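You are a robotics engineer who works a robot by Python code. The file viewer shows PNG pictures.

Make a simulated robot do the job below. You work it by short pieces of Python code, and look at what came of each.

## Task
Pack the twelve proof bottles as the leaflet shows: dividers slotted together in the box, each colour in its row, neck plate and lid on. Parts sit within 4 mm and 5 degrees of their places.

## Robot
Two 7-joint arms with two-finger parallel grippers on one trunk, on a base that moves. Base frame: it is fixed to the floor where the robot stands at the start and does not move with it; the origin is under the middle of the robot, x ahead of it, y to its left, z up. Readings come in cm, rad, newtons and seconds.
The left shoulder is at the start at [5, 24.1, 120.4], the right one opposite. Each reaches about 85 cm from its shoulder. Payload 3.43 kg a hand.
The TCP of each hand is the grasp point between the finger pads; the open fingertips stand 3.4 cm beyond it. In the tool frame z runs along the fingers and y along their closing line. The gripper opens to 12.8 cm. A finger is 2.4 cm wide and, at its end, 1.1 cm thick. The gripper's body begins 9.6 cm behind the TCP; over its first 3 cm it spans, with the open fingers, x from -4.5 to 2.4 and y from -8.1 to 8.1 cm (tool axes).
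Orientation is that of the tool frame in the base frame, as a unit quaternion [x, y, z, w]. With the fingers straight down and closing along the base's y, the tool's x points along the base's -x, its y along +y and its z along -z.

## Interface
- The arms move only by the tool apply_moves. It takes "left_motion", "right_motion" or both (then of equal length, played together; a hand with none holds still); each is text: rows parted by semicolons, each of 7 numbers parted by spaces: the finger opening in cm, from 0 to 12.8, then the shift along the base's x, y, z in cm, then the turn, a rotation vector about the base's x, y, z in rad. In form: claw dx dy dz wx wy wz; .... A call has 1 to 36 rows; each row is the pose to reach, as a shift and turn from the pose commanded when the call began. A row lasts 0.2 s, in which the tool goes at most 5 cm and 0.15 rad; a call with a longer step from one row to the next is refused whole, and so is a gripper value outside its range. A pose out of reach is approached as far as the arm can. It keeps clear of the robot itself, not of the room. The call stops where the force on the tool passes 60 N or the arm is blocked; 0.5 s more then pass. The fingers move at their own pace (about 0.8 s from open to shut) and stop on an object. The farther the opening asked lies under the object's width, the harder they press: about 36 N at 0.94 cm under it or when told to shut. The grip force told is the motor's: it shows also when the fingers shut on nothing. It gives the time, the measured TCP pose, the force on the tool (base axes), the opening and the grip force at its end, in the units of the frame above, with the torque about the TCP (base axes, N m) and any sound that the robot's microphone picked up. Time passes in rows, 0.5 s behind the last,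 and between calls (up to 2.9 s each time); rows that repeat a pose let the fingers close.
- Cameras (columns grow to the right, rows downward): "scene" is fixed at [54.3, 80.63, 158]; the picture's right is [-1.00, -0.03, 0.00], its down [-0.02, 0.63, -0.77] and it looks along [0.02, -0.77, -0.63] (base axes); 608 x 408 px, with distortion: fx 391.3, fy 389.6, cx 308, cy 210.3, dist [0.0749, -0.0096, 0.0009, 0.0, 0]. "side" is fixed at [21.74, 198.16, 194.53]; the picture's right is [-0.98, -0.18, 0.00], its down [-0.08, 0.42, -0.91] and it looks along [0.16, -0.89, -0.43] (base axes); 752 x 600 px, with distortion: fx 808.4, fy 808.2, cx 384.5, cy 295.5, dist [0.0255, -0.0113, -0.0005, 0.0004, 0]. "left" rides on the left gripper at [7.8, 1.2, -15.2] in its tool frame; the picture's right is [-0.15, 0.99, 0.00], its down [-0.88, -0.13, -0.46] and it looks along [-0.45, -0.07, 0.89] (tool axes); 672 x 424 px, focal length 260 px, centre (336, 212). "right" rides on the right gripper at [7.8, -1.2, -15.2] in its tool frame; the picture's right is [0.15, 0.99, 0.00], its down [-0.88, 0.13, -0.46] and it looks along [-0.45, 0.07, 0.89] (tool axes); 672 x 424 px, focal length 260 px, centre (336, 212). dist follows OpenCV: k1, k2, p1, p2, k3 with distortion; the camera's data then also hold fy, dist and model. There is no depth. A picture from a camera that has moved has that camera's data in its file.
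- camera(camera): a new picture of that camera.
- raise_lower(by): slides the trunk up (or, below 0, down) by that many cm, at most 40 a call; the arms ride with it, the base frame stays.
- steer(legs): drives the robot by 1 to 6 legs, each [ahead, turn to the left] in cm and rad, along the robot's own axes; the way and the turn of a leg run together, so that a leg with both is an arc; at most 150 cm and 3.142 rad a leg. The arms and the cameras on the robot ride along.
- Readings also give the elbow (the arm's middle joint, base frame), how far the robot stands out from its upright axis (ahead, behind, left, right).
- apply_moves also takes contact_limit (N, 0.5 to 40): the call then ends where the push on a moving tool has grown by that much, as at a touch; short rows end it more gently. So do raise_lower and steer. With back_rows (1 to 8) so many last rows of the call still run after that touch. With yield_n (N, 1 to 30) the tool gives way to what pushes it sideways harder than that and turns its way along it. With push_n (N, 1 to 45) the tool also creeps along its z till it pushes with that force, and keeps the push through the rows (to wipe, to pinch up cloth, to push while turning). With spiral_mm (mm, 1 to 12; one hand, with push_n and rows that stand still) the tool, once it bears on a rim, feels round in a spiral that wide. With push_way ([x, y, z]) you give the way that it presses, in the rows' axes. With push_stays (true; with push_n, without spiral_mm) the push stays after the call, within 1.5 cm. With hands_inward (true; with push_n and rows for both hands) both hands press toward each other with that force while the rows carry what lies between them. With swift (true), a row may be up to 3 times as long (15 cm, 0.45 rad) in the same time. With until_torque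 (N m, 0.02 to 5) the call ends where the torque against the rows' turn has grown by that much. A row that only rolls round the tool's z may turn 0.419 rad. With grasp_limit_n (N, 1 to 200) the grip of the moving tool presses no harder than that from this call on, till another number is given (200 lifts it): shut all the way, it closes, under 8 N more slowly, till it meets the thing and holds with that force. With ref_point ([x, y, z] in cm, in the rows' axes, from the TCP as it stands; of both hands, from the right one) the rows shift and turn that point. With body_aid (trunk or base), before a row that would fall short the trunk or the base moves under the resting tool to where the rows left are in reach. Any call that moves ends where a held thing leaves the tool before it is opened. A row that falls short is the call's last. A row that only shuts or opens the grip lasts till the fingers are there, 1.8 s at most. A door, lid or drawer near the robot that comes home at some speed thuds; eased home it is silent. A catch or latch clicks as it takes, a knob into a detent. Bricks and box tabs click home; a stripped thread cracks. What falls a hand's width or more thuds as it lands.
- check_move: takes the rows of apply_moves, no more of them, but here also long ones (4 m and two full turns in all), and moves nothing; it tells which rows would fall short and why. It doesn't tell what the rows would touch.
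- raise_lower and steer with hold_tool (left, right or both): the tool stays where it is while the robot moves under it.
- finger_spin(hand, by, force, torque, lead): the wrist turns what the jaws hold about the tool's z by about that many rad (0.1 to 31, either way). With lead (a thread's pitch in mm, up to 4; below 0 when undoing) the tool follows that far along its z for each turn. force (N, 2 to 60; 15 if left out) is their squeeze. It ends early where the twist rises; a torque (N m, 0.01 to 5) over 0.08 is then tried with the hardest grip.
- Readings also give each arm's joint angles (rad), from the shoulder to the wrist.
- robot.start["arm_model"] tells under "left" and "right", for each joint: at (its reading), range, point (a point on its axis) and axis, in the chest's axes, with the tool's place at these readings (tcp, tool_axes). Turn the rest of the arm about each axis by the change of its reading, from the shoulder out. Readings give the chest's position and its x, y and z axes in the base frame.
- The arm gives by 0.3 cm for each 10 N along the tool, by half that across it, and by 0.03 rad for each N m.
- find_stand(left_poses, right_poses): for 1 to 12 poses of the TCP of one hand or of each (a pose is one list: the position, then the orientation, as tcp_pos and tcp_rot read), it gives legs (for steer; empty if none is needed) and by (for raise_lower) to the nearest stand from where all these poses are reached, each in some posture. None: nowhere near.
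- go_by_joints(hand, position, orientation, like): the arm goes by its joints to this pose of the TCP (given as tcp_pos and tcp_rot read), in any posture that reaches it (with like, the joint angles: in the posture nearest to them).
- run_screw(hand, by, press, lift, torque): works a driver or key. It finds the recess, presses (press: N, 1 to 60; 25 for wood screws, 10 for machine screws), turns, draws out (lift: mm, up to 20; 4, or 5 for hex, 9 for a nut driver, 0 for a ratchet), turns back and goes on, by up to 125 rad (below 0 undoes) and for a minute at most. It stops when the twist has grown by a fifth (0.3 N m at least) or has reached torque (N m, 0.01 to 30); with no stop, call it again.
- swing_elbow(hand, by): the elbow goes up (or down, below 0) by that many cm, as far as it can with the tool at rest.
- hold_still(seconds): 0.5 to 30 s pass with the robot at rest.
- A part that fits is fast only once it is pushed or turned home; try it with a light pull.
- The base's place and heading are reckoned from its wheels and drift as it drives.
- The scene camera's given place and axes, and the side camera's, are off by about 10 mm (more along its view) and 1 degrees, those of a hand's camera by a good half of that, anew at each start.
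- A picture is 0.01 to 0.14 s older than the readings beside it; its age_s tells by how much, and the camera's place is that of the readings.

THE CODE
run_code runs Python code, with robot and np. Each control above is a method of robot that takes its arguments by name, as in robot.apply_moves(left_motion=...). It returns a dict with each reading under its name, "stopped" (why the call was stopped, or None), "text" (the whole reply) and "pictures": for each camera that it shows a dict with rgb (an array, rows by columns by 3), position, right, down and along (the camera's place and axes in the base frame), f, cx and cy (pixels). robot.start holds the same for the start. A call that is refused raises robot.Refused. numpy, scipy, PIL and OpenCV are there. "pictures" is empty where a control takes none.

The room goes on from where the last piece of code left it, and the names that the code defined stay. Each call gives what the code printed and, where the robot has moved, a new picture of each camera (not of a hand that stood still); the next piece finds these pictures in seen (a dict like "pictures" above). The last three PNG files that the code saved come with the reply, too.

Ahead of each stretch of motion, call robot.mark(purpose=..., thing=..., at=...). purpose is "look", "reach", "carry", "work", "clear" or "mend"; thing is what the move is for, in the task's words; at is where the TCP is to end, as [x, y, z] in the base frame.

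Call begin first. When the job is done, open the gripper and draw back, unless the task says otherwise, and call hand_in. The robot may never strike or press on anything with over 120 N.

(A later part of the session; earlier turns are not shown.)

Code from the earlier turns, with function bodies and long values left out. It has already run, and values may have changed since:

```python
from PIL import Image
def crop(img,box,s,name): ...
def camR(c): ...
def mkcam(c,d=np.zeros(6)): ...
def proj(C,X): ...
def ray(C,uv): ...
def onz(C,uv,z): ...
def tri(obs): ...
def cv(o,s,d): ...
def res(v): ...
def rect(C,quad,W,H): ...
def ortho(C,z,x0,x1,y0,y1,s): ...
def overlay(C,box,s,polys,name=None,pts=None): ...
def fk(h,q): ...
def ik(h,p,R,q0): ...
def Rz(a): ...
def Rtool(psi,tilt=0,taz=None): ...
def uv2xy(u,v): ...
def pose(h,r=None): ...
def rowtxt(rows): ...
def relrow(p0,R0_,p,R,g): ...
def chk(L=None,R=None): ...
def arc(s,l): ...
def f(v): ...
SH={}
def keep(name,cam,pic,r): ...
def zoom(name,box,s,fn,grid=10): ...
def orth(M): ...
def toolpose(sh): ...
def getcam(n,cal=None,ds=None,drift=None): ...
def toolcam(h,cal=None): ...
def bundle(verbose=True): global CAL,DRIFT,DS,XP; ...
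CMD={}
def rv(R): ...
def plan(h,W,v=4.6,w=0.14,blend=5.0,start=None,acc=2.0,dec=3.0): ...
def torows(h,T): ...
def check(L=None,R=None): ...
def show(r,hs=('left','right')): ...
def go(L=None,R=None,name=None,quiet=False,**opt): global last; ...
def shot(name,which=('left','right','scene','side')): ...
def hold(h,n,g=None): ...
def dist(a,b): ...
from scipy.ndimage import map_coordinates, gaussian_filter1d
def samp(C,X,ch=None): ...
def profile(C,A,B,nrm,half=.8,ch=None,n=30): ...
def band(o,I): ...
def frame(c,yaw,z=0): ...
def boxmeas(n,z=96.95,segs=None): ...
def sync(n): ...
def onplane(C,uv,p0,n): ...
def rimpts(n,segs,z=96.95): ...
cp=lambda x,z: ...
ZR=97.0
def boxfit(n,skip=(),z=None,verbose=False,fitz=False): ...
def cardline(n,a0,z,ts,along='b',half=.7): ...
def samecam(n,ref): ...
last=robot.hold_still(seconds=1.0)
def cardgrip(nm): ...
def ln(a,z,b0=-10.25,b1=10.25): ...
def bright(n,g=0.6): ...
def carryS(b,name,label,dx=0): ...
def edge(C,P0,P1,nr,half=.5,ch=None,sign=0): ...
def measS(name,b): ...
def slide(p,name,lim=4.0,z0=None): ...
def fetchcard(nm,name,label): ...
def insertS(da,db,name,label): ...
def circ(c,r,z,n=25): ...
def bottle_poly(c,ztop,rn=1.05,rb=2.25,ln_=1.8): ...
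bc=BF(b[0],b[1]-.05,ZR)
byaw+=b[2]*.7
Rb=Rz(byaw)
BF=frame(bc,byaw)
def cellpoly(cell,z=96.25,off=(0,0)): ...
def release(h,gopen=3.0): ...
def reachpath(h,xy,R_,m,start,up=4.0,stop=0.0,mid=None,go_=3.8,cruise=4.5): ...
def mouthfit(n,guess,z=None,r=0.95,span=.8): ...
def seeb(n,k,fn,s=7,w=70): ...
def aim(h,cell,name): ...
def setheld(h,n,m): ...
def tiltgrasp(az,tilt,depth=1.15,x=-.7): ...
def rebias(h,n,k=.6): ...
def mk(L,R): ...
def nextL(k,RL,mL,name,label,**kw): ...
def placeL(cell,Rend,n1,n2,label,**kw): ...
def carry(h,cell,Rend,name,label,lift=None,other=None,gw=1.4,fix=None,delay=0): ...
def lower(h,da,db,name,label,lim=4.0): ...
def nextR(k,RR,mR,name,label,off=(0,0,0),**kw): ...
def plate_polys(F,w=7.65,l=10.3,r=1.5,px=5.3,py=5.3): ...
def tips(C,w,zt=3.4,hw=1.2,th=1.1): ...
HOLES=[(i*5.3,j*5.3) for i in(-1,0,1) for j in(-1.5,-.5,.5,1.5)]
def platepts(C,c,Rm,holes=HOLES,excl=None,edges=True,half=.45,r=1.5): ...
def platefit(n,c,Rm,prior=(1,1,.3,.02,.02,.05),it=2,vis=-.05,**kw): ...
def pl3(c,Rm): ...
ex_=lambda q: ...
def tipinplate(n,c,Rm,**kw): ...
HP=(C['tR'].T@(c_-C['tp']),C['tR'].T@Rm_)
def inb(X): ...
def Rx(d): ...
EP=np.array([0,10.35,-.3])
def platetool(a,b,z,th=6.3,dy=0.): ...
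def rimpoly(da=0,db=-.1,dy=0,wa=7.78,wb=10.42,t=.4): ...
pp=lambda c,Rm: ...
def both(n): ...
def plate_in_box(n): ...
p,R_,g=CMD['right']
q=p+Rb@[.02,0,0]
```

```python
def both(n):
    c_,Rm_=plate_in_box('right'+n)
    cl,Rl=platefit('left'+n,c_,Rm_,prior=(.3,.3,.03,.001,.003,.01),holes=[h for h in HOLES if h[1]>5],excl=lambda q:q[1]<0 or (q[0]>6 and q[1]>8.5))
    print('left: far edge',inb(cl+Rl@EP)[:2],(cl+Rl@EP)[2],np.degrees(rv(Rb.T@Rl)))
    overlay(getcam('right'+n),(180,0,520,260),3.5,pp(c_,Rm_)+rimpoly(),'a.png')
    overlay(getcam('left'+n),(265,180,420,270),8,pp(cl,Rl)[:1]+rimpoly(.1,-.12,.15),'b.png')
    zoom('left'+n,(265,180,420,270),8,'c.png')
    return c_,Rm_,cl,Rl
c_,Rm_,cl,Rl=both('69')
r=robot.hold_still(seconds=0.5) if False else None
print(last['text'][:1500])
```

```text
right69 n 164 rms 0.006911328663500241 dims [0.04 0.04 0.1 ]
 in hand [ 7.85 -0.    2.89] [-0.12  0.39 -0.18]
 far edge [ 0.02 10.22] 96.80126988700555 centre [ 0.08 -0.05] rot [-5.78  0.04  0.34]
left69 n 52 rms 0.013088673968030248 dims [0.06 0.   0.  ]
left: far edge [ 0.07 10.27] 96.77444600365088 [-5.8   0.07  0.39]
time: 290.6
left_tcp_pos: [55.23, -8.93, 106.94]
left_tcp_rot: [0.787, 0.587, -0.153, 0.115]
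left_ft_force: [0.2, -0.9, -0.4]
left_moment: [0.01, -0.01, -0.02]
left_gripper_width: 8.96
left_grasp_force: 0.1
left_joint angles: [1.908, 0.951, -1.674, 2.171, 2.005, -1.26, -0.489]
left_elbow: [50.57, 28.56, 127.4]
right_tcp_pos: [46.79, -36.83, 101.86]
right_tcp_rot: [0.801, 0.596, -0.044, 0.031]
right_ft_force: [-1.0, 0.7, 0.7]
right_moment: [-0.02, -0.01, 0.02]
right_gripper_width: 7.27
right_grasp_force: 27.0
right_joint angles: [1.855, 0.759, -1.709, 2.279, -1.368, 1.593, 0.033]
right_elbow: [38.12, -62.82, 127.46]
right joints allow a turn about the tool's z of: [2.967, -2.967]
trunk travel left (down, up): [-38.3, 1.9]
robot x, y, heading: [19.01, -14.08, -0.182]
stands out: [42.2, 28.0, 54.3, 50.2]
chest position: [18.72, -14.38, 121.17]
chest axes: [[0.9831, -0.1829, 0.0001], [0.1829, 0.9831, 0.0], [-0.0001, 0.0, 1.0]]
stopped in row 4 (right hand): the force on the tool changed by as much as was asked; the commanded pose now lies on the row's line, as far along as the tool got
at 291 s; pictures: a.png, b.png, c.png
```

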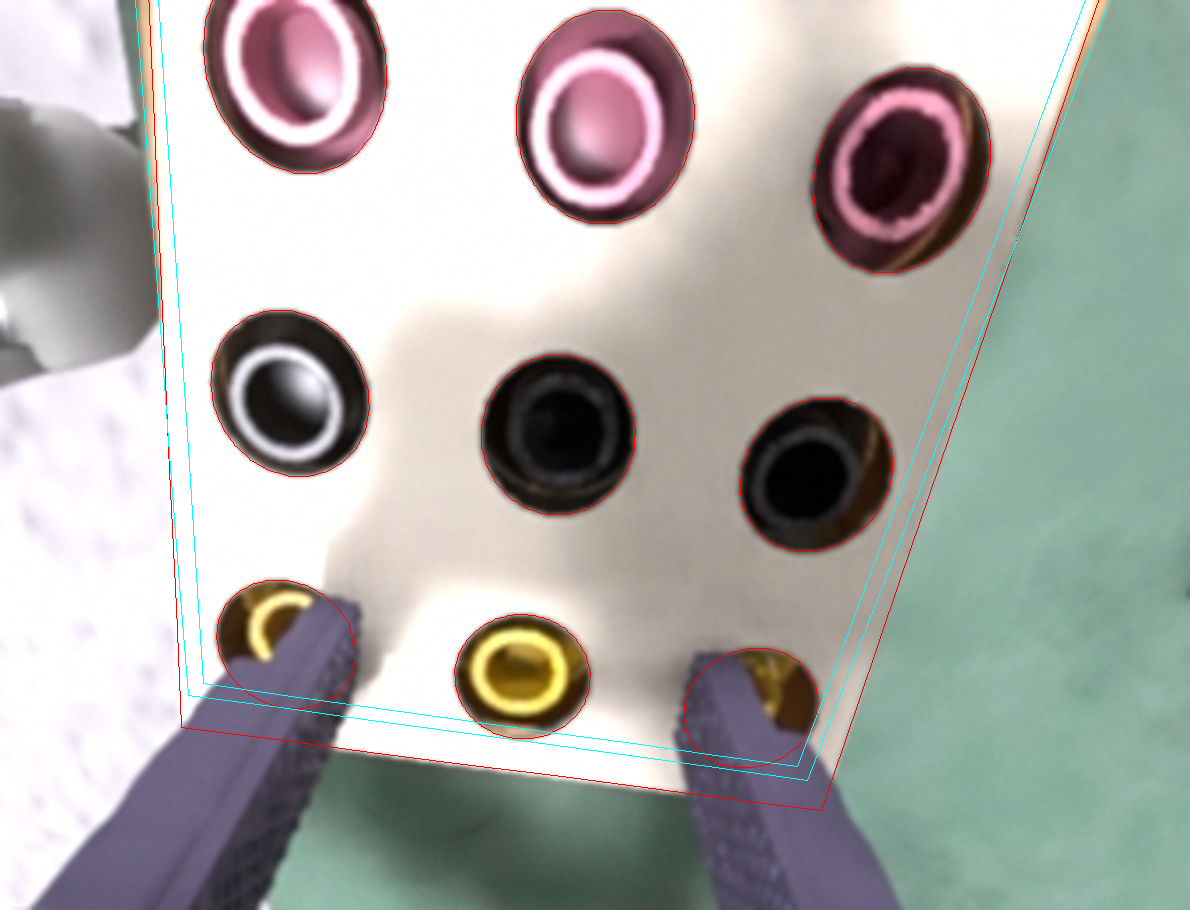

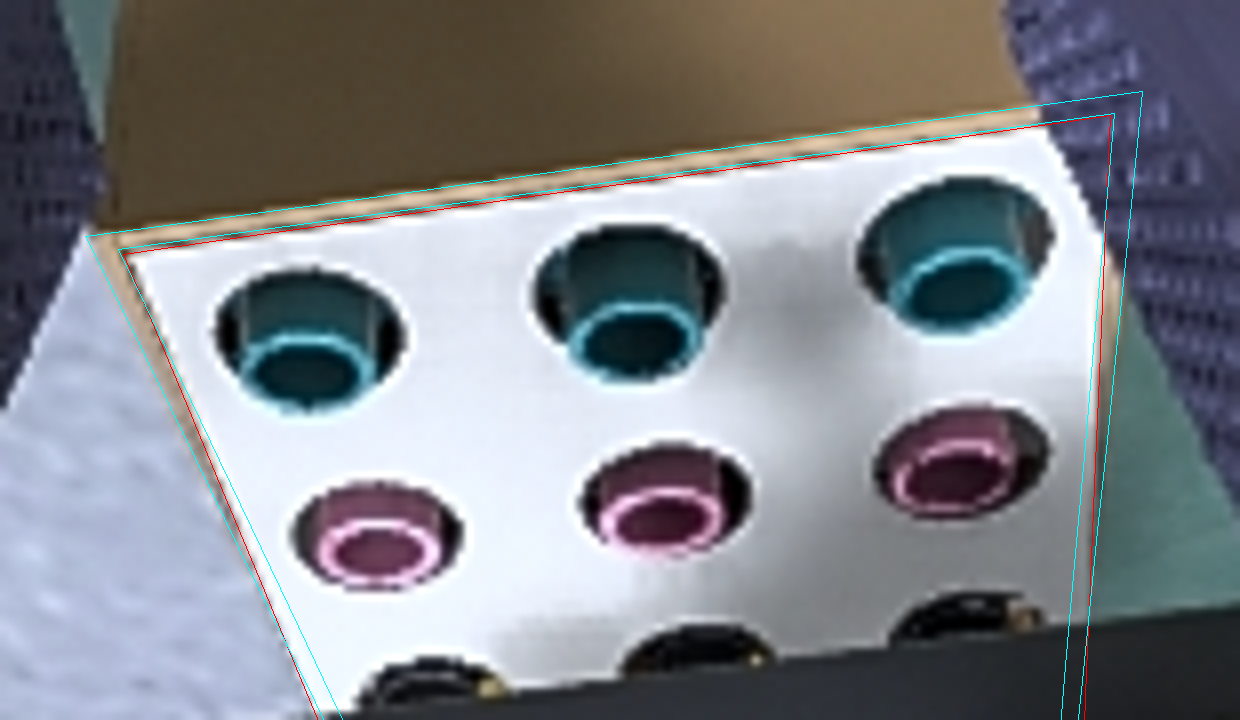

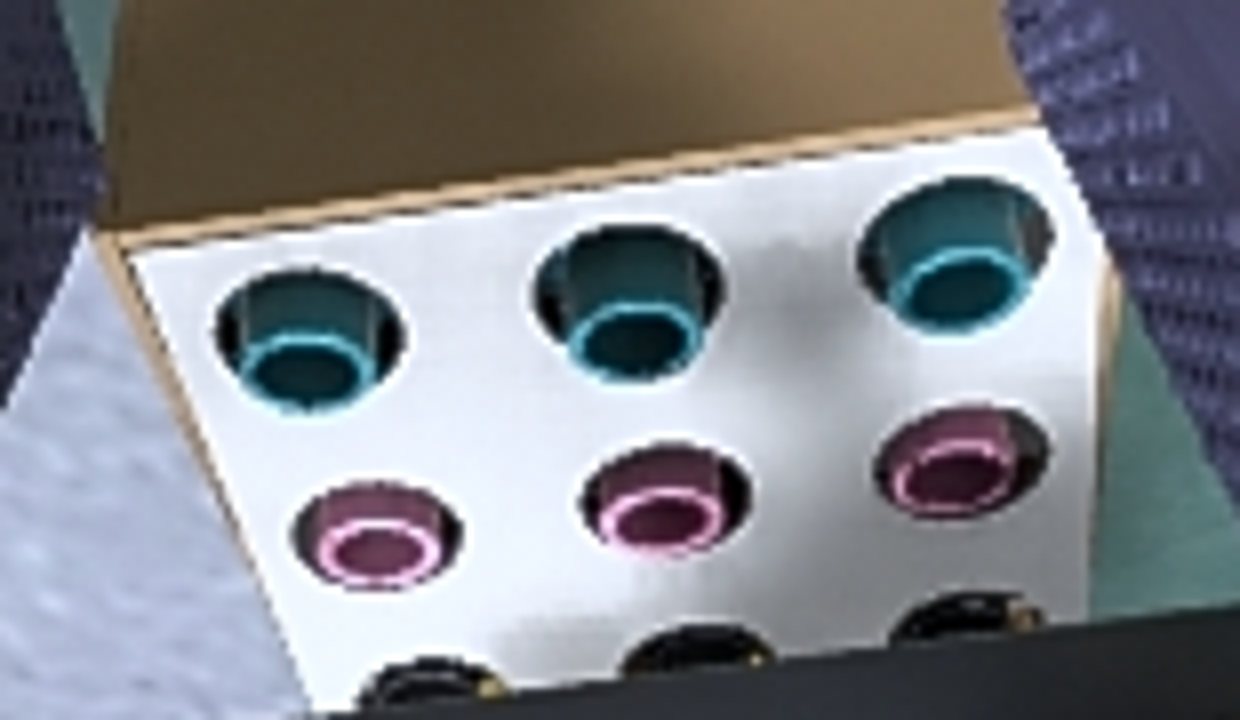

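```python
import matplotlib; matplotlib.use('Agg'); import matplotlib.pyplot as plt
def sides(n,bs,c_,Rm_):
    C=getcam(n); out=[]
    for b in bs:
        o=[]
        for s in(-1,1):
            F=frame(bc,byaw,ZR); P0,P1=F(s*8.18,b-.5),F(s*8.18,b+.5); nr=Rb[:,0]*s
            oo,I=profile(C,P0,P1,nr,half=.45,ch=[1,-1,0],n=12); g=gaussian_filter1d(I,2,order=1); k=np.argmin(g)
            o.append((s*(8.18+oo[k]),g[k]))
        pa=inb(c_+Rm_@np.array([0,b,0]))[0]
        print(n,'b',b,'outer',np.round([o[0][0],o[1][0]],2),'mid %.2f'%((o[0][0]+o[1][0])/2),'str',np.round([o[0][1],o[1][1]],2),'plate a %.2f'%pa)
sides('right69',[1,2,3,3.7],c_,Rm_)
sides('left69',[2,4,5,6],cl,Rl)
sides('left65',[-2,0,2,4,5,6],cl,Rl)
sides('right60',[-9,-6,-3,0,2],c_,Rm_)
sides('right59',[-6,-3,0,2,5],c_,Rm_)
zoom('right69',(200,0,520,120),4,'a.png')
```

```text
Traceback (most recent call last):
  File "code94", line 1, in <module>
    import matplotlib; matplotlib.use('Agg'); import matplotlib.pyplot as plt
    ^^^^^^^^^^^^^^^^^
ModuleNotFoundError: No module named 'matplotlib'
at 291 s; pictures: none, as the robot has not moved
```

```python
def sides(n,bs,c_,Rm_):
    C=getcam(n); out=[]
    for b in bs:
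        o=[]
        for s in(-1,1):
            F=frame(bc,byaw,ZR); P0,P1=F(s*8.18,b-.5),F(s*8.18,b+.5); nr=Rb[:,0]*s
            oo,I=profile(C,P0,P1,nr,half=.45,ch=[1,-1,0],n=12); g=gaussian_filter1d(I,2,order=1); k=np.argmin(g)
            oo,I=profile(C,P0,P1,nr,half=.45,ch=[1,0,0],n=12); g2=gaussian_filter1d(I,2,order=1); k2=np.argmin(g2[25:])+25
            o.append((s*(8.18+oo[k]),s*(8.18+oo[k2])))
        pa=inb(c_+Rm_@np.array([0,b,0]))[0]
        print(n,'b',b,'outer',np.round([o[0][0],o[1][0]],2),'mid %.2f'%((o[0][0]+o[1][0])/2),'by red',np.round([o[0][1],o[1][1]],2),'mid %.2f'%((o[0][1]+o[1][1])/2),'plate a %.2f'%pa)
sides('right69',[1,2,3,3.5],c_,Rm_)
sides('left69',[2,4,5,6],cl,Rl)
sides('left65',[-2,0,2,4,5,6],cl,Rl)
sides('right60',[-9,-6,-3,0,2],c_,Rm_)
sides('right59',[-6,-3,0,2,5],c_,Rm_)
zoom('right69',(200,0,520,120),4,'a.png')
```

```text
right69 b 1 outer [-8.16  8.16] mid 0.00 by red [-8.15  8.14] mid -0.00 plate a 0.07
right69 b 2 outer [-8.15  8.17] mid 0.01 by red [-8.13  8.1 ] mid -0.02 plate a 0.07
right69 b 3 outer [-8.14  8.17] mid 0.01 by red [-8.12  8.06] mid -0.03 plate a 0.06
right69 b 3.5 outer [-8.1   8.17] mid 0.04 by red [-8.09  8.05] mid -0.02 plate a 0.06
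left69 b 2 outer [-8.17  8.28] mid 0.05 by red [-7.98  8.04] mid 0.03 plate a 0.13
left69 b 4 outer [-8.15  8.27] mid 0.06 by red [-8.24  7.98] mid -0.13 plate a 0.12
left69 b 5 outer [-8.13  8.27] mid 0.07 by red [-8.26  8.27] mid 0.00 plate a 0.11
left69 b 6 outer [-8.11  8.24] mid 0.07 by red [-8.28  8.23] mid -0.02 plate a 0.10
left65 b -2 outer [-8.1   8.33] mid 0.12 by red [-7.98  8.27] mid 0.15 plate a 0.16
left65 b 0 outer [-8.06  8.35] mid 0.14 by red [-8.26  8.3 ] mid 0.02 plate a 0.14
left65 b 2 outer [-8.07  8.32] mid 0.12 by red [-7.98  8.25] mid 0.14 plate a 0.13
left65 b 4 outer [-8.09  8.28] mid 0.09 by red [-8.21  8.23] mid 0.01 plate a 0.12
left65 b 5 outer [-8.08  8.27] mid 0.09 by red [-8.23  8.26] mid 0.01 plate a 0.11
left65 b 6 outer [-8.08  8.22] mid 0.07 by red [-7.98  8.24] mid 0.13 plate a 0.10
right60 b -9 outer [-8.13  8.22] mid 0.04 by red [-8.05  8.23] mid 0.09 plate a 0.13
right60 b -6 outer [-8.13  8.18] mid 0.02 by red [-8.12  8.18] mid 0.03 plate a 0.12
right60 b -3 outer [-8.16  8.19] mid 0.01 by red [-8.15  8.18] mid 0.01 plate a 0.10
right60 b 0 outer [-8.15  8.19] mid 0.02 by red [-8.15  8.17] mid 0.01 plate a 0.08
right60 b 2 outer [-8.12  8.19] mid 0.04 by red [-8.12  8.17] mid 0.03 plate a 0.07
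right59 b -6 outer [-8.16  8.13] mid -0.01 by red [-8.1   8.13] mid 0.02 plate a 0.12
right59 b -3 outer [-8.27  8.14] mid -0.06 by red [-8.22  8.11] mid -0.06 plate a 0.10
right59 b 0 outer [-8.2   8.17] mid -0.01 by red [-8.15  8.13] mid -0.01 plate a 0.08
right59 b 2 outer [-8.2   8.19] mid -0.00 by red [-8.2   8.15] mid -0.02 plate a 0.07
right59 b 5 outer [-8.22  8.18] mid -0.02 by red [-8.19  8.13] mid -0.03 plate a 0.05
at 291 s; pictures: a.png
```

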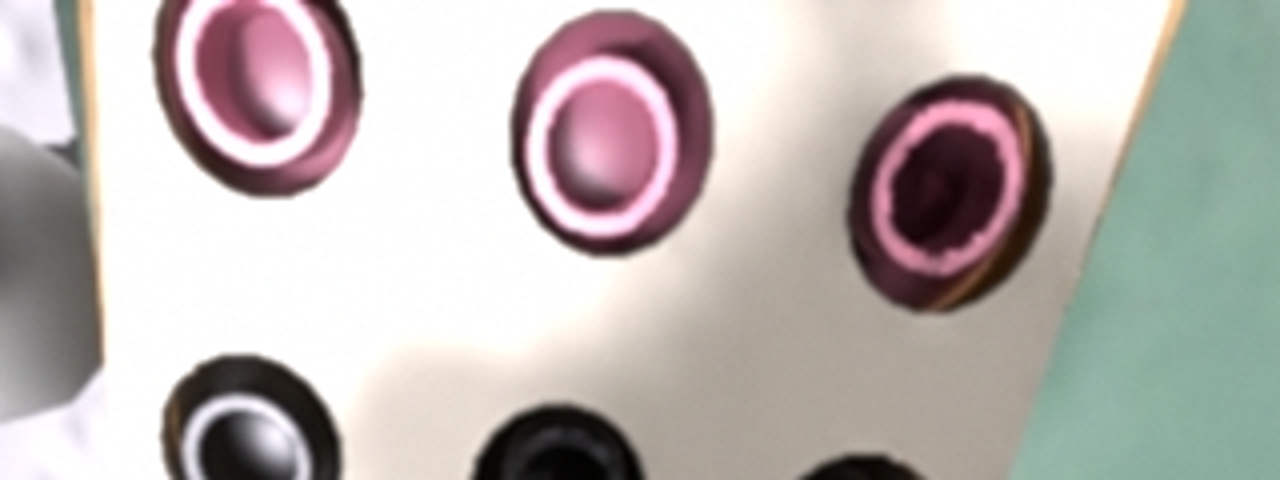

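```python
p,R_,g=CMD['right']
q=p+Rb@[-.09,.04,-.12]; R2=Rz(-.22)@R_
go(None,[((p+q)/2,R2,g),(q,R2,g)],name='70')
c_,Rm_,cl,Rl=both('70')
sides('right70',[1,2,3],c_,Rm_)
sides('left70',[4,5,6],cl,Rl)
```

```text
t 291.2 stopped: None
  right [ 46.69 -36.73 101.9 ] err [-0.03  0.04  0.16] [ 0.05 -0.12  0.01] F [0.3, 0.5, 1.9] M [-0.03, -0.11, 0.0] w 7.27 28.2 q [1.855, 0.761, -1.709, 2.285, -1.372, 1.593, 0.038]
  | right joints allow a turn about the tool's z of: [2.967, -2.967]
right70 n 173 rms 0.00797206261426564 dims [0.04 0.06 0.08]
 in hand [ 7.85 -0.    2.9 ] [-0.2   0.16 -0.19]
 far edge [-0.06 10.28] 96.80432768732024 centre [-0.04  0.02] rot [-6.04 -0.21  0.16]
left70 n 51 rms 0.01357964932090986 dims [ 0.05 -0.01  0.  ]
left: far edge [ 0.02 10.29] 96.78051417852288 [-6.06 -0.19  0.3 ]
right70 b 1 outer [-8.24  8.15] mid -0.04 by red [-8.17  8.09] mid -0.04 plate a -0.04
right70 b 2 outer [-8.24  8.15] mid -0.04 by red [-8.21  8.03] mid -0.09 plate a -0.04
right70 b 3 outer [-8.22  8.15] mid -0.04 by red [-8.2   8.01] mid -0.09 plate a -0.04
left70 b 4 outer [-8.16  8.28] mid 0.06 by red [-7.98  7.98] mid 0.00 plate a 0.06
left70 b 5 outer [-8.14  8.27] mid 0.06 by red [-8.27  8.25] mid -0.01 plate a 0.05
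left70 b 6 outer [-8.12  8.22] mid 0.05 by red [-8.27  8.23] mid -0.02 plate a 0.05
at 291 s; pictures: scene, side, a.png, b.png, c.png
```

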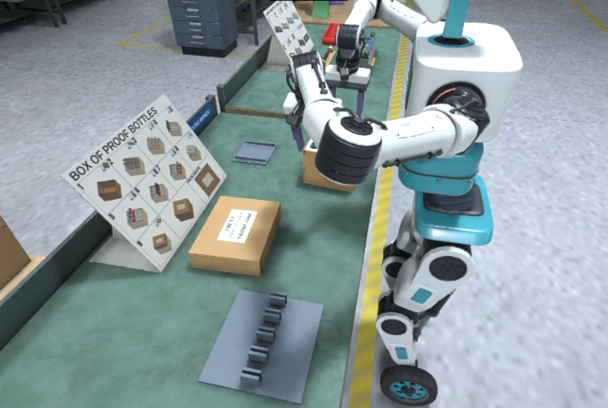

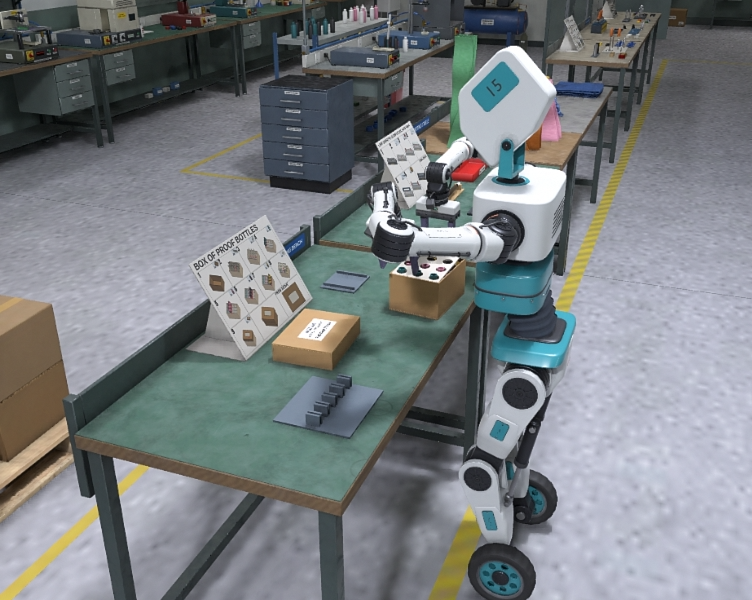

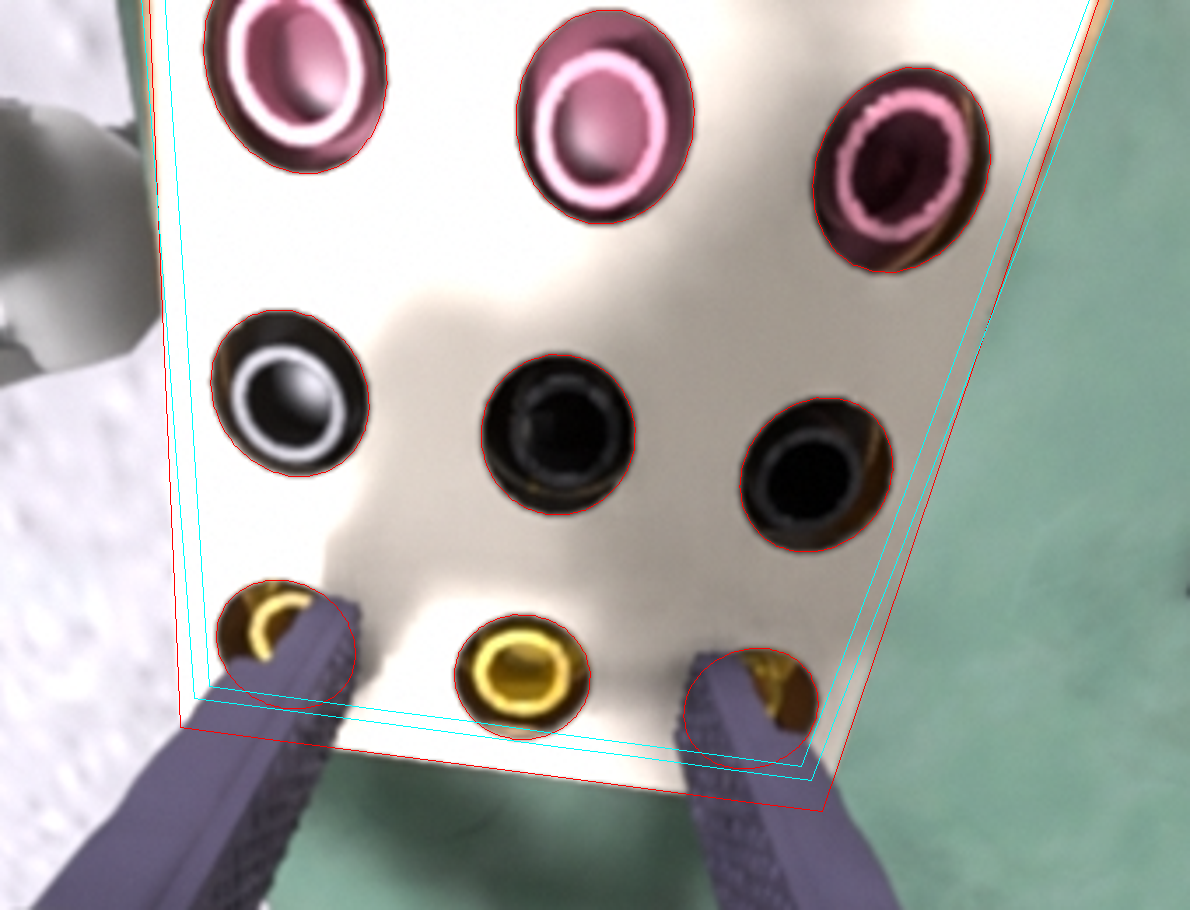

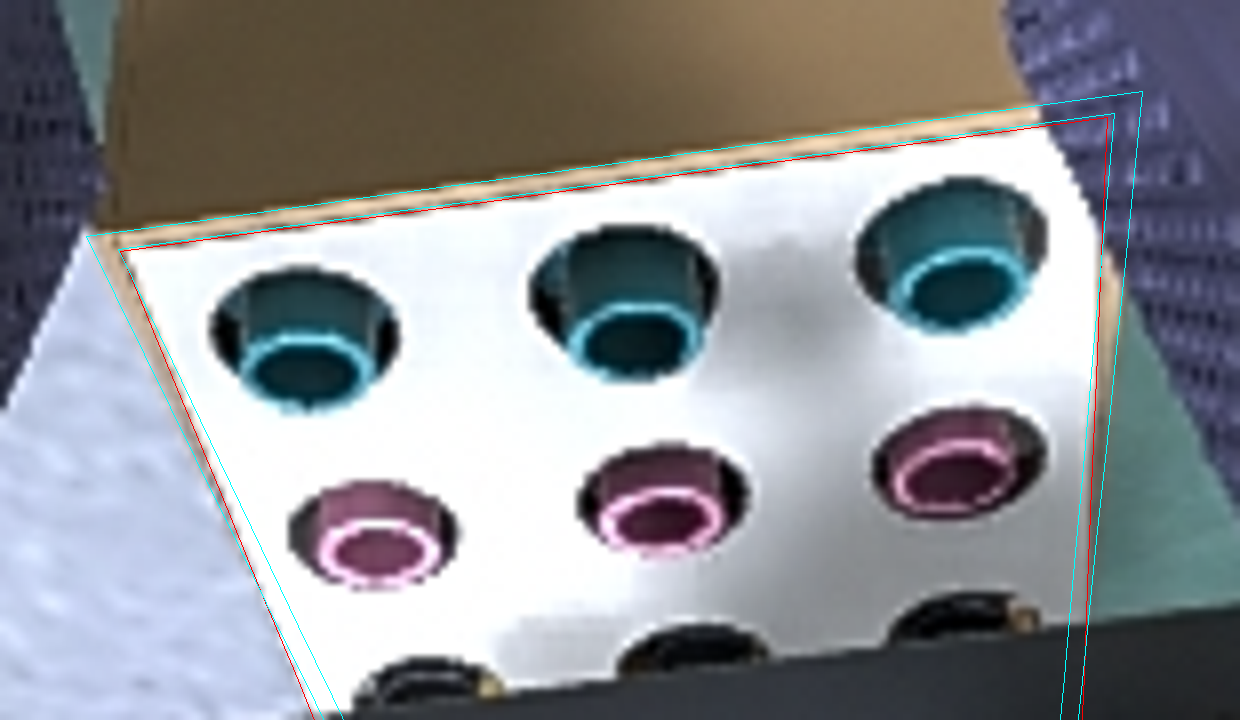

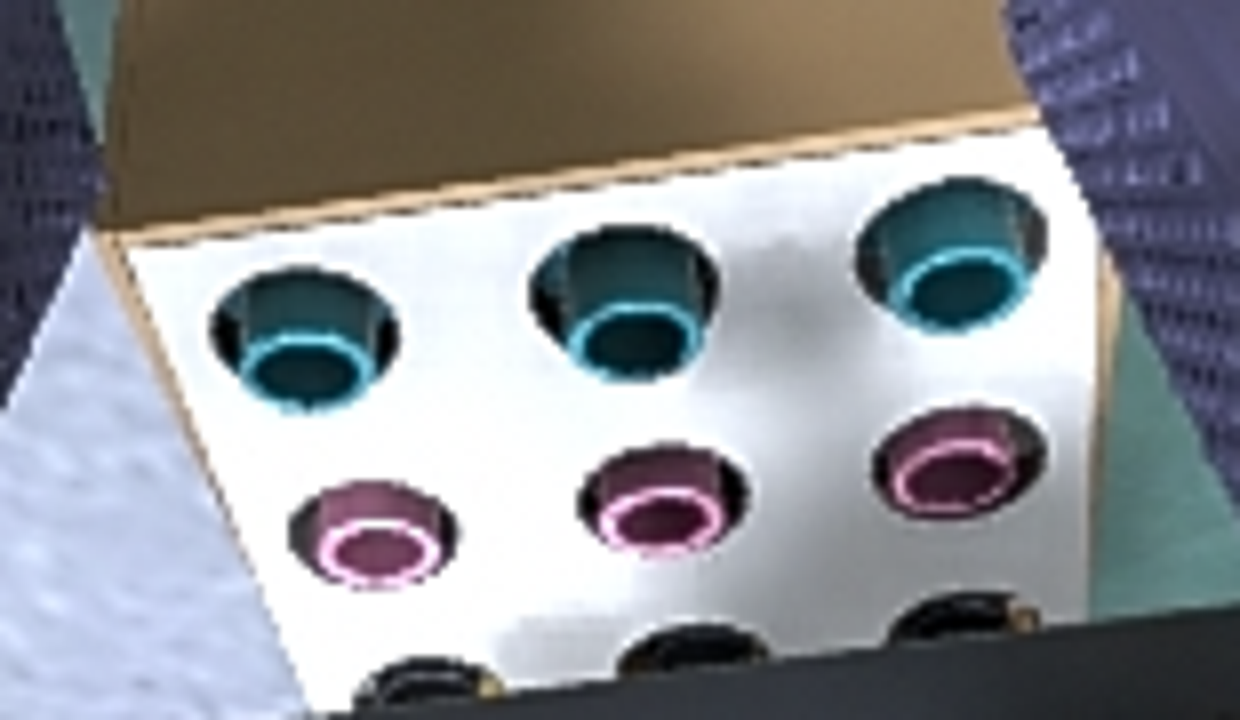

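```python
p,R_,g=CMD['right']
robot.mark(purpose='clear',thing='neck plate',at=[float(p[0]),float(p[1]),float(p[2]+1.5)])
q=p+[0,0,.15]
go(None,[(q,R_,7.6),(q,R_,8.4),(q,R_,8.6),(q+[0,0,.5],R_,8.8),(q+[0,0,1.5],R_,9.0)],name='71')
zoom('right71',(180,0,520,260),3.5,'a.png')
zoom('left71',(265,180,420,270),8,'c.png')
```

```text
t 292.8 stopped: None
  right [ 46.68 -36.81 103.59] err [-0.04 -0.04  0.2 ] [ 0.23 -0.01 -0.32] F [0.3, 0.4, -0.5] M [0.04, -0.02, 0.0] w 9.01 0.0 q [1.885, 0.763, -1.676, 2.269, -1.319, 1.621, 0.035]
  | right joints allow a turn about the tool's z of: [3.316, -2.967]
at 293 s; pictures: scene, right, side, a.png, c.png
```

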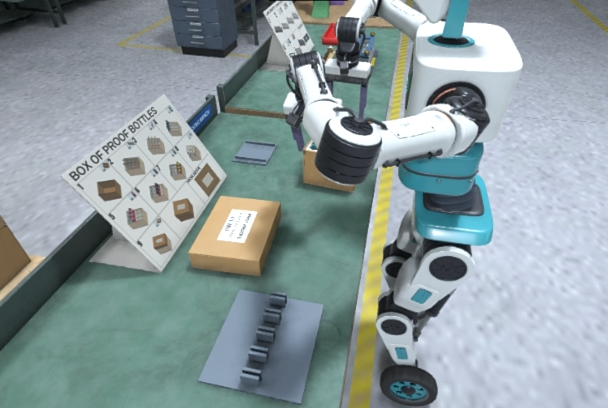

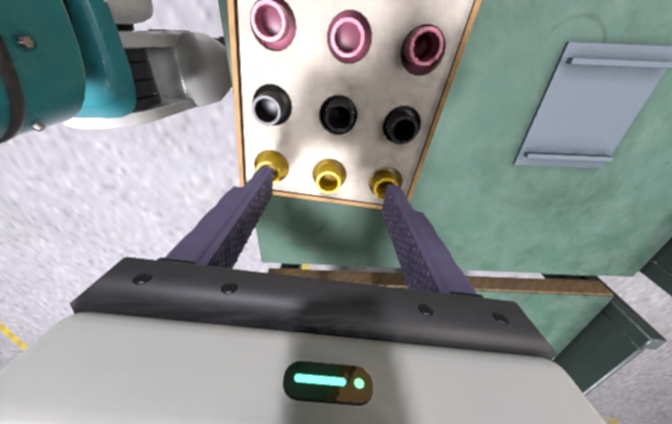

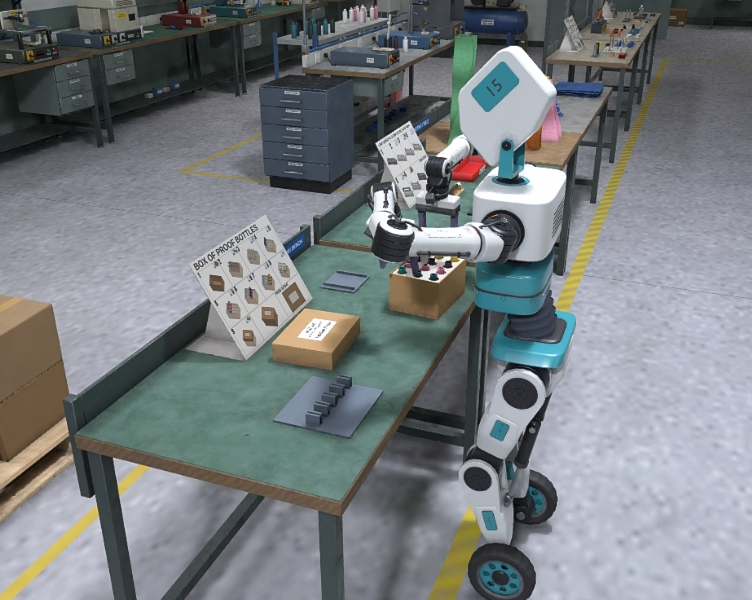

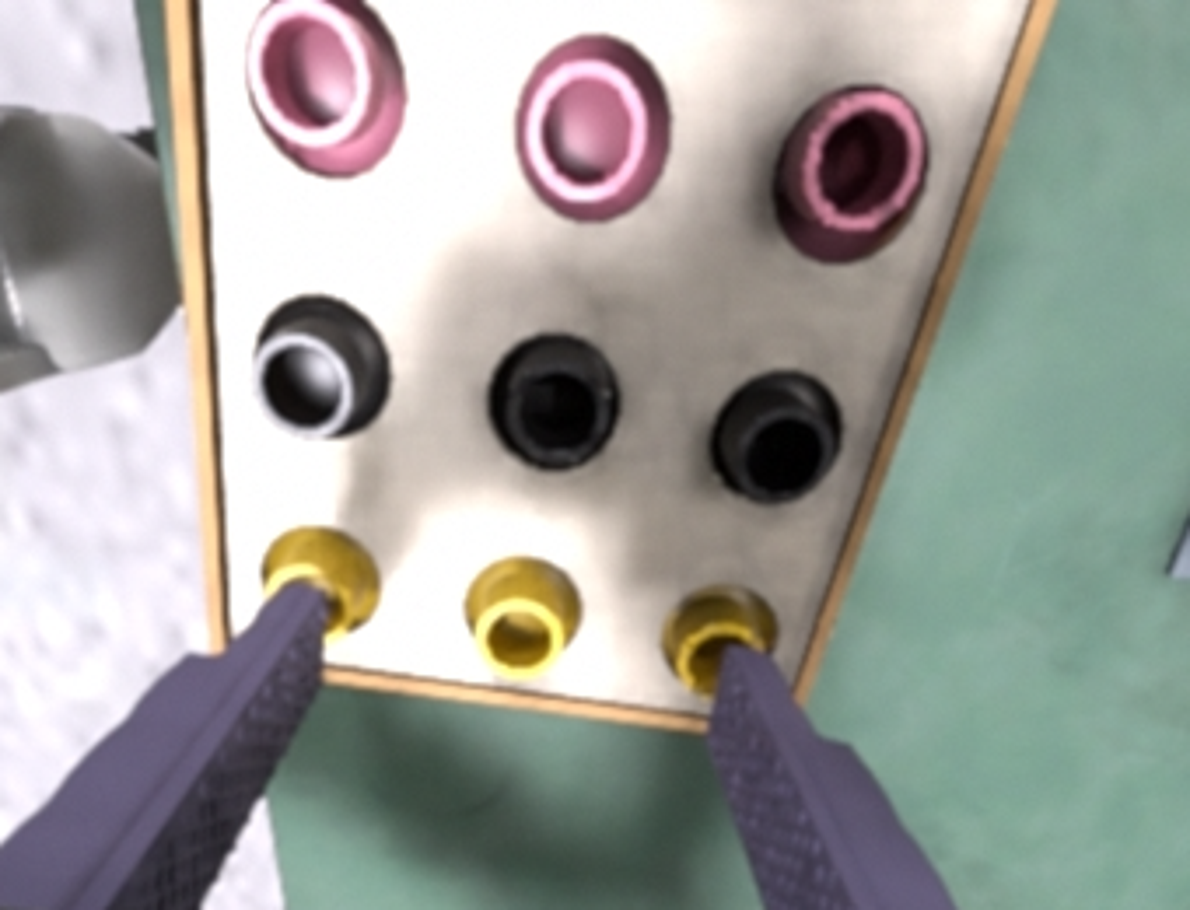

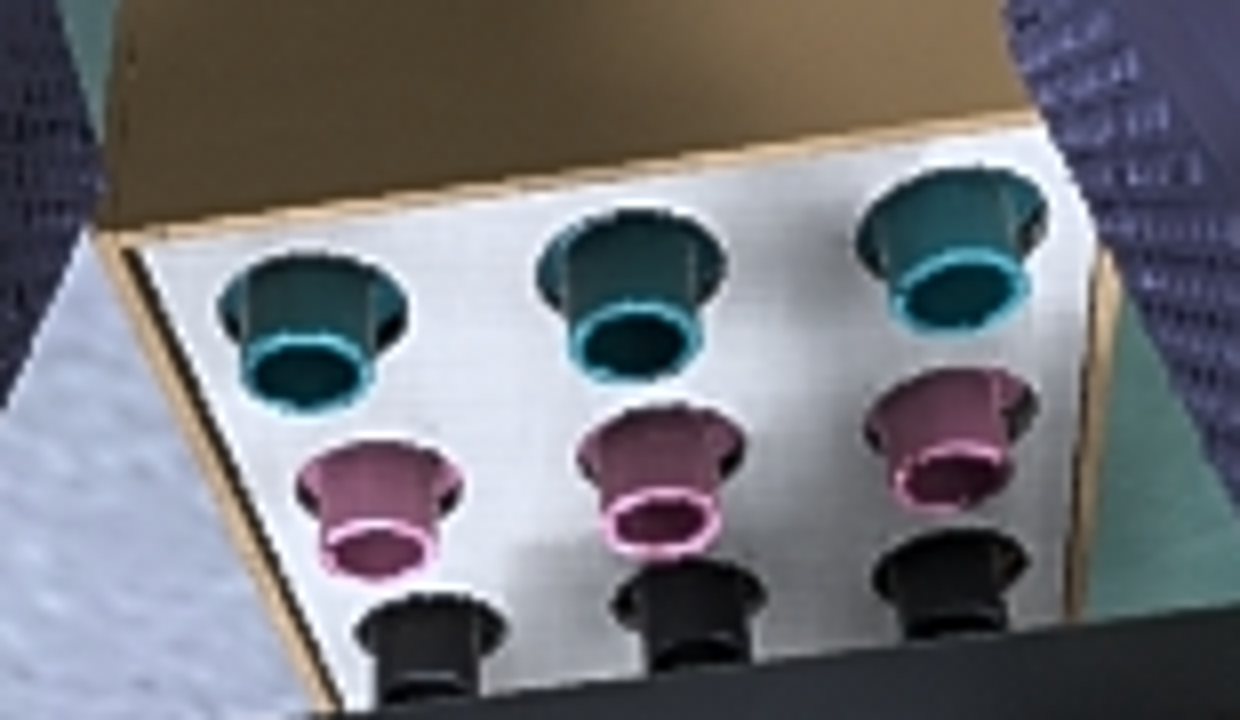

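```python
c_,Rm_=platefit('right71',BF(0,-.05,96.65),Rb,prior=(.3,.3,.5,.03,.03,.01),excl=lambda q:(q[1]<-7.6 and abs(q[0])>3),edges=False,vis=-9,it=3,half=.3)
print(inb(c_),c_[2],np.degrees(rv(Rb.T@Rm_)),boxfit('right71'))
overlay(getcam('right71'),(180,0,520,260),3.5,pp(c_,Rm_)+rimpoly(0,-.05),'a.png')
overlay(getcam('left71'),(265,180,420,270),8,pp(c_+Rb@[.08,-.05,0],Rm_),'b.png')
lc=np.array([75.5,5.1]); lyaw=-7.6
def lidpolys(c,yaw,w=8.6,l=11.25,zt=90.2,zb=85.08):
    F=frame(c,yaw,zt); cs=[(-w,-l),(w,-l),(w,l),(-w,l),(-w,-l)]
    return [([F(a,b) for a,b in cs],'red'),([F(a,b,zb) for a,b in cs],'cyan')]
res=[]
for n in SH:
    if SH[n]['cam'] in('left','right'):
        C=getcam(n); F=frame(lc,lyaw,90.2); X=np.array([F(a,b) for a in(-8.6,8.6) for b in(-11.25,11.25)])
        d=(X-C['p'])@C['R']
        if d[:,2].min()<3: continue
        uv=proj(C,X); ok=((uv[:,0]>0)&(uv[:,0]<672)&(uv[:,1]>0)&(uv[:,1]<265)).sum()
        if ok>=3: res.append((n,ok,np.round(C['p'],0).tolist(),round(float(np.linalg.norm(C['p']-F(0,0))),0)))
for r in res: print(r)
```

```text
right71 n 166 rms 0.012828115781960095 dims [0.04 0.   0.  ]
[ 0.01 -0.25  0.  ] 96.7602122865025 [ 0.06  0.01 -0.23] (array([ 0.07,  0.  , -0.93]), {'near': 0, 'far': 3, 'right': 0, 'left': 0})
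('left1', np.int64(3), [48.0, -3.0, 128.0], 48.0)
('right2', np.int64(4), [40.0, -60.0, 120.0], 80.0)
('right3', np.int64(4), [40.0, -60.0, 120.0], 80.0)
('right4', np.int64(4), [40.0, -60.0, 120.0], 80.0)
('right5', np.int64(4), [40.0, -60.0, 120.0], 80.0)
('right6', np.int64(4), [40.0, -60.0, 120.0], 80.0)
('right7', np.int64(4), [40.0, -60.0, 120.0], 80.0)
('right8', np.int64(4), [40.0, -60.0, 120.0], 80.0)
('right9', np.int64(4), [40.0, -60.0, 120.0], 80.0)
('right10', np.int64(4), [40.0, -60.0, 120.0], 80.0)
('right11', np.int64(4), [40.0, -60.0, 120.0], 80.0)
('right12', np.int64(4), [40.0, -60.0, 120.0], 80.0)
('right13', np.int64(4), [40.0, -60.0, 120.0], 80.0)
('right14', np.int64(4), [40.0, -60.0, 120.0], 80.0)
('right15', np.int64(4), [40.0, -60.0, 120.0], 80.0)
('right16', np.int64(4), [40.0, -60.0, 120.0], 80.0)
('right17', np.int64(4), [40.0, -60.0, 120.0], 80.0)
('right18', np.int64(4), [40.0, -60.0, 120.0], 80.0)
('right19', np.int64(4), [40.0, -60.0, 120.0], 80.0)
('right20', np.int64(4), [40.0, -60.0, 120.0], 80.0)
('right21', np.int64(4), [40.0, -60.0, 120.0], 80.0)
('right22', np.int64(4), [40.0, -60.0, 120.0], 80.0)
('right23', np.int64(4), [40.0, -60.0, 120.0], 80.0)
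('right24', np.int64(4), [40.0, -60.0, 120.0], 80.0)
('right25', np.int64(4), [40.0, -60.0, 120.0], 80.0)
('right26', np.int64(4), [40.0, -60.0, 120.0], 80.0)
('left27', np.int64(3), [40.0, -17.0, 128.0], 57.0)
('right27', np.int64(4), [40.0, -60.0, 120.0], 80.0)
('right28', np.int64(4), [40.0, -60.0, 120.0], 80.0)
('left30', np.int64(4), [50.0, -20.0, 128.0], 52.0)
('right33', np.int64(4), [48.0, -29.0, 129.0], 58.0)
('left38', np.int64(3), [43.0, -24.0, 128.0], 57.0)
('left41', np.int64(3), [48.0, -25.0, 128.0], 55.0)
at 293 s; pictures: a.png, b.png
```

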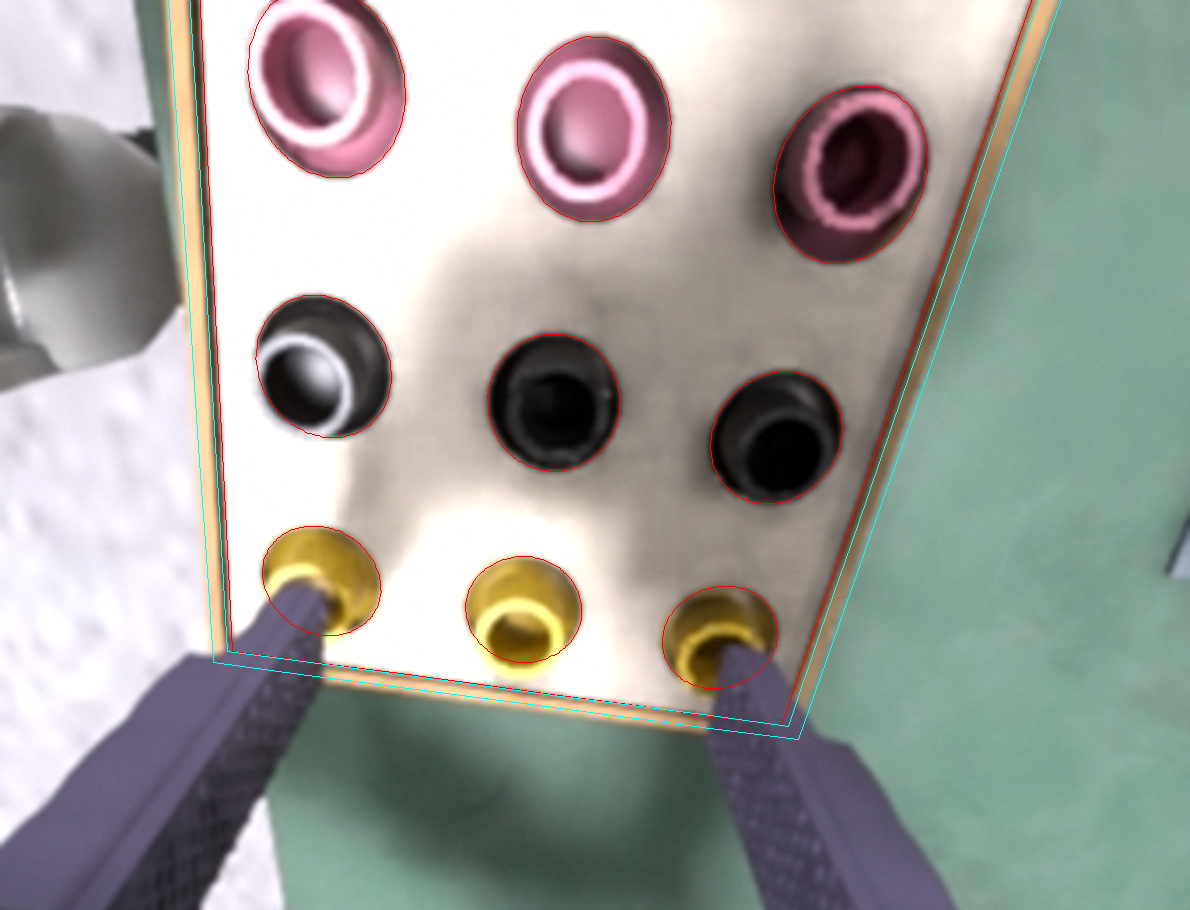

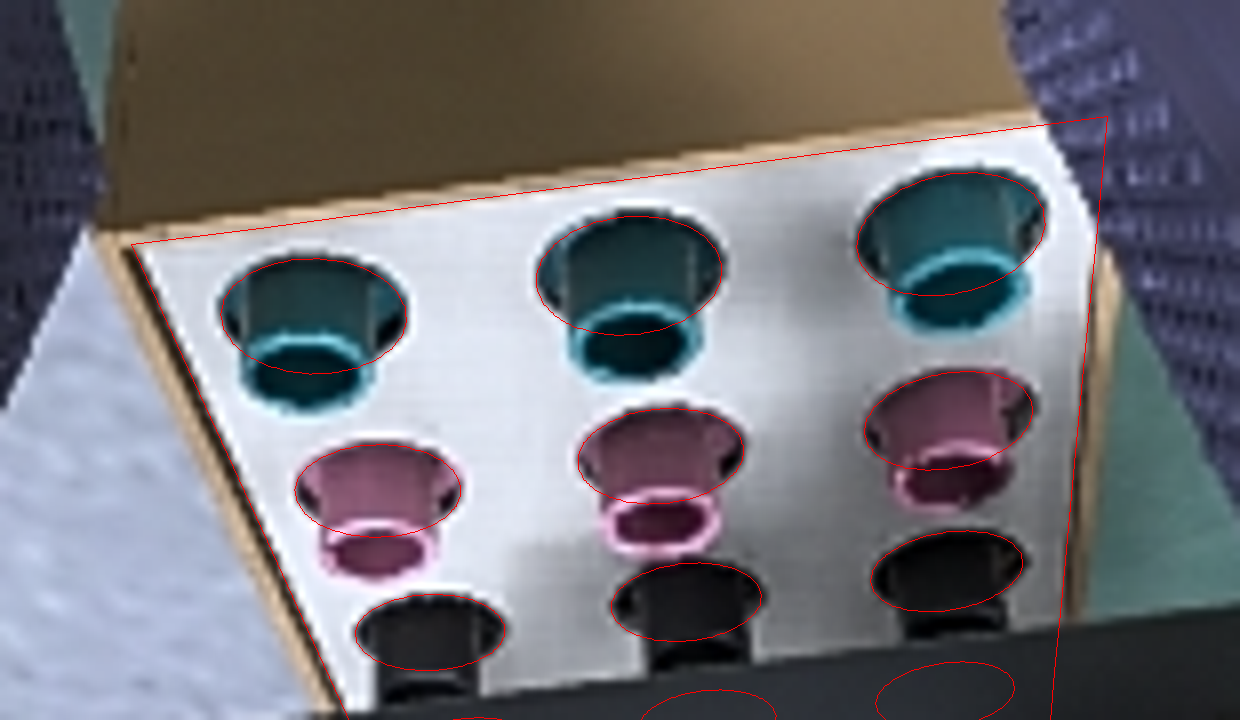

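```python
def lidview(n,c=lc,yaw=lyaw,s=4,fn=None,**kw):
    C=getcam(n); F=frame(c,yaw,90.2); X=np.array([F(a,b,z) for a in(-10.5,10.5) for b in(-13,13) for z in(85,90.2)])
    uv=proj(C,X); H,W_=C['rgb'].shape[:2]
    box=(int(max(0,uv[:,0].min())),int(max(0,uv[:,1].min())),int(min(W_,uv[:,0].max())),int(min(H,uv[:,1].max())))
    s=min(8,700/(box[2]-box[0]),600/(box[3]-box[1]))
    return overlay(C,box,s,lidpolys(c,yaw,**kw),fn)
def sheet(ims,fn,cols=2):
    w=max(i.width for i in ims); h=max(i.height for i in ims); S=Image.new('RGB',(w*cols,h*((len(ims)+cols-1)//cols)))
    for k,i in enumerate(ims): S.paste(i,((k%cols)*w,(k//cols)*h))
    S.save(fn)
sheet([lidview(n) for n in('left1','left30','right33','left41')],'a.png')
sheet([lidview(n) for n in('left29','left40','scene71','side71')],'b.png')
```

```text
at 293 s; pictures: a.png, b.png
```

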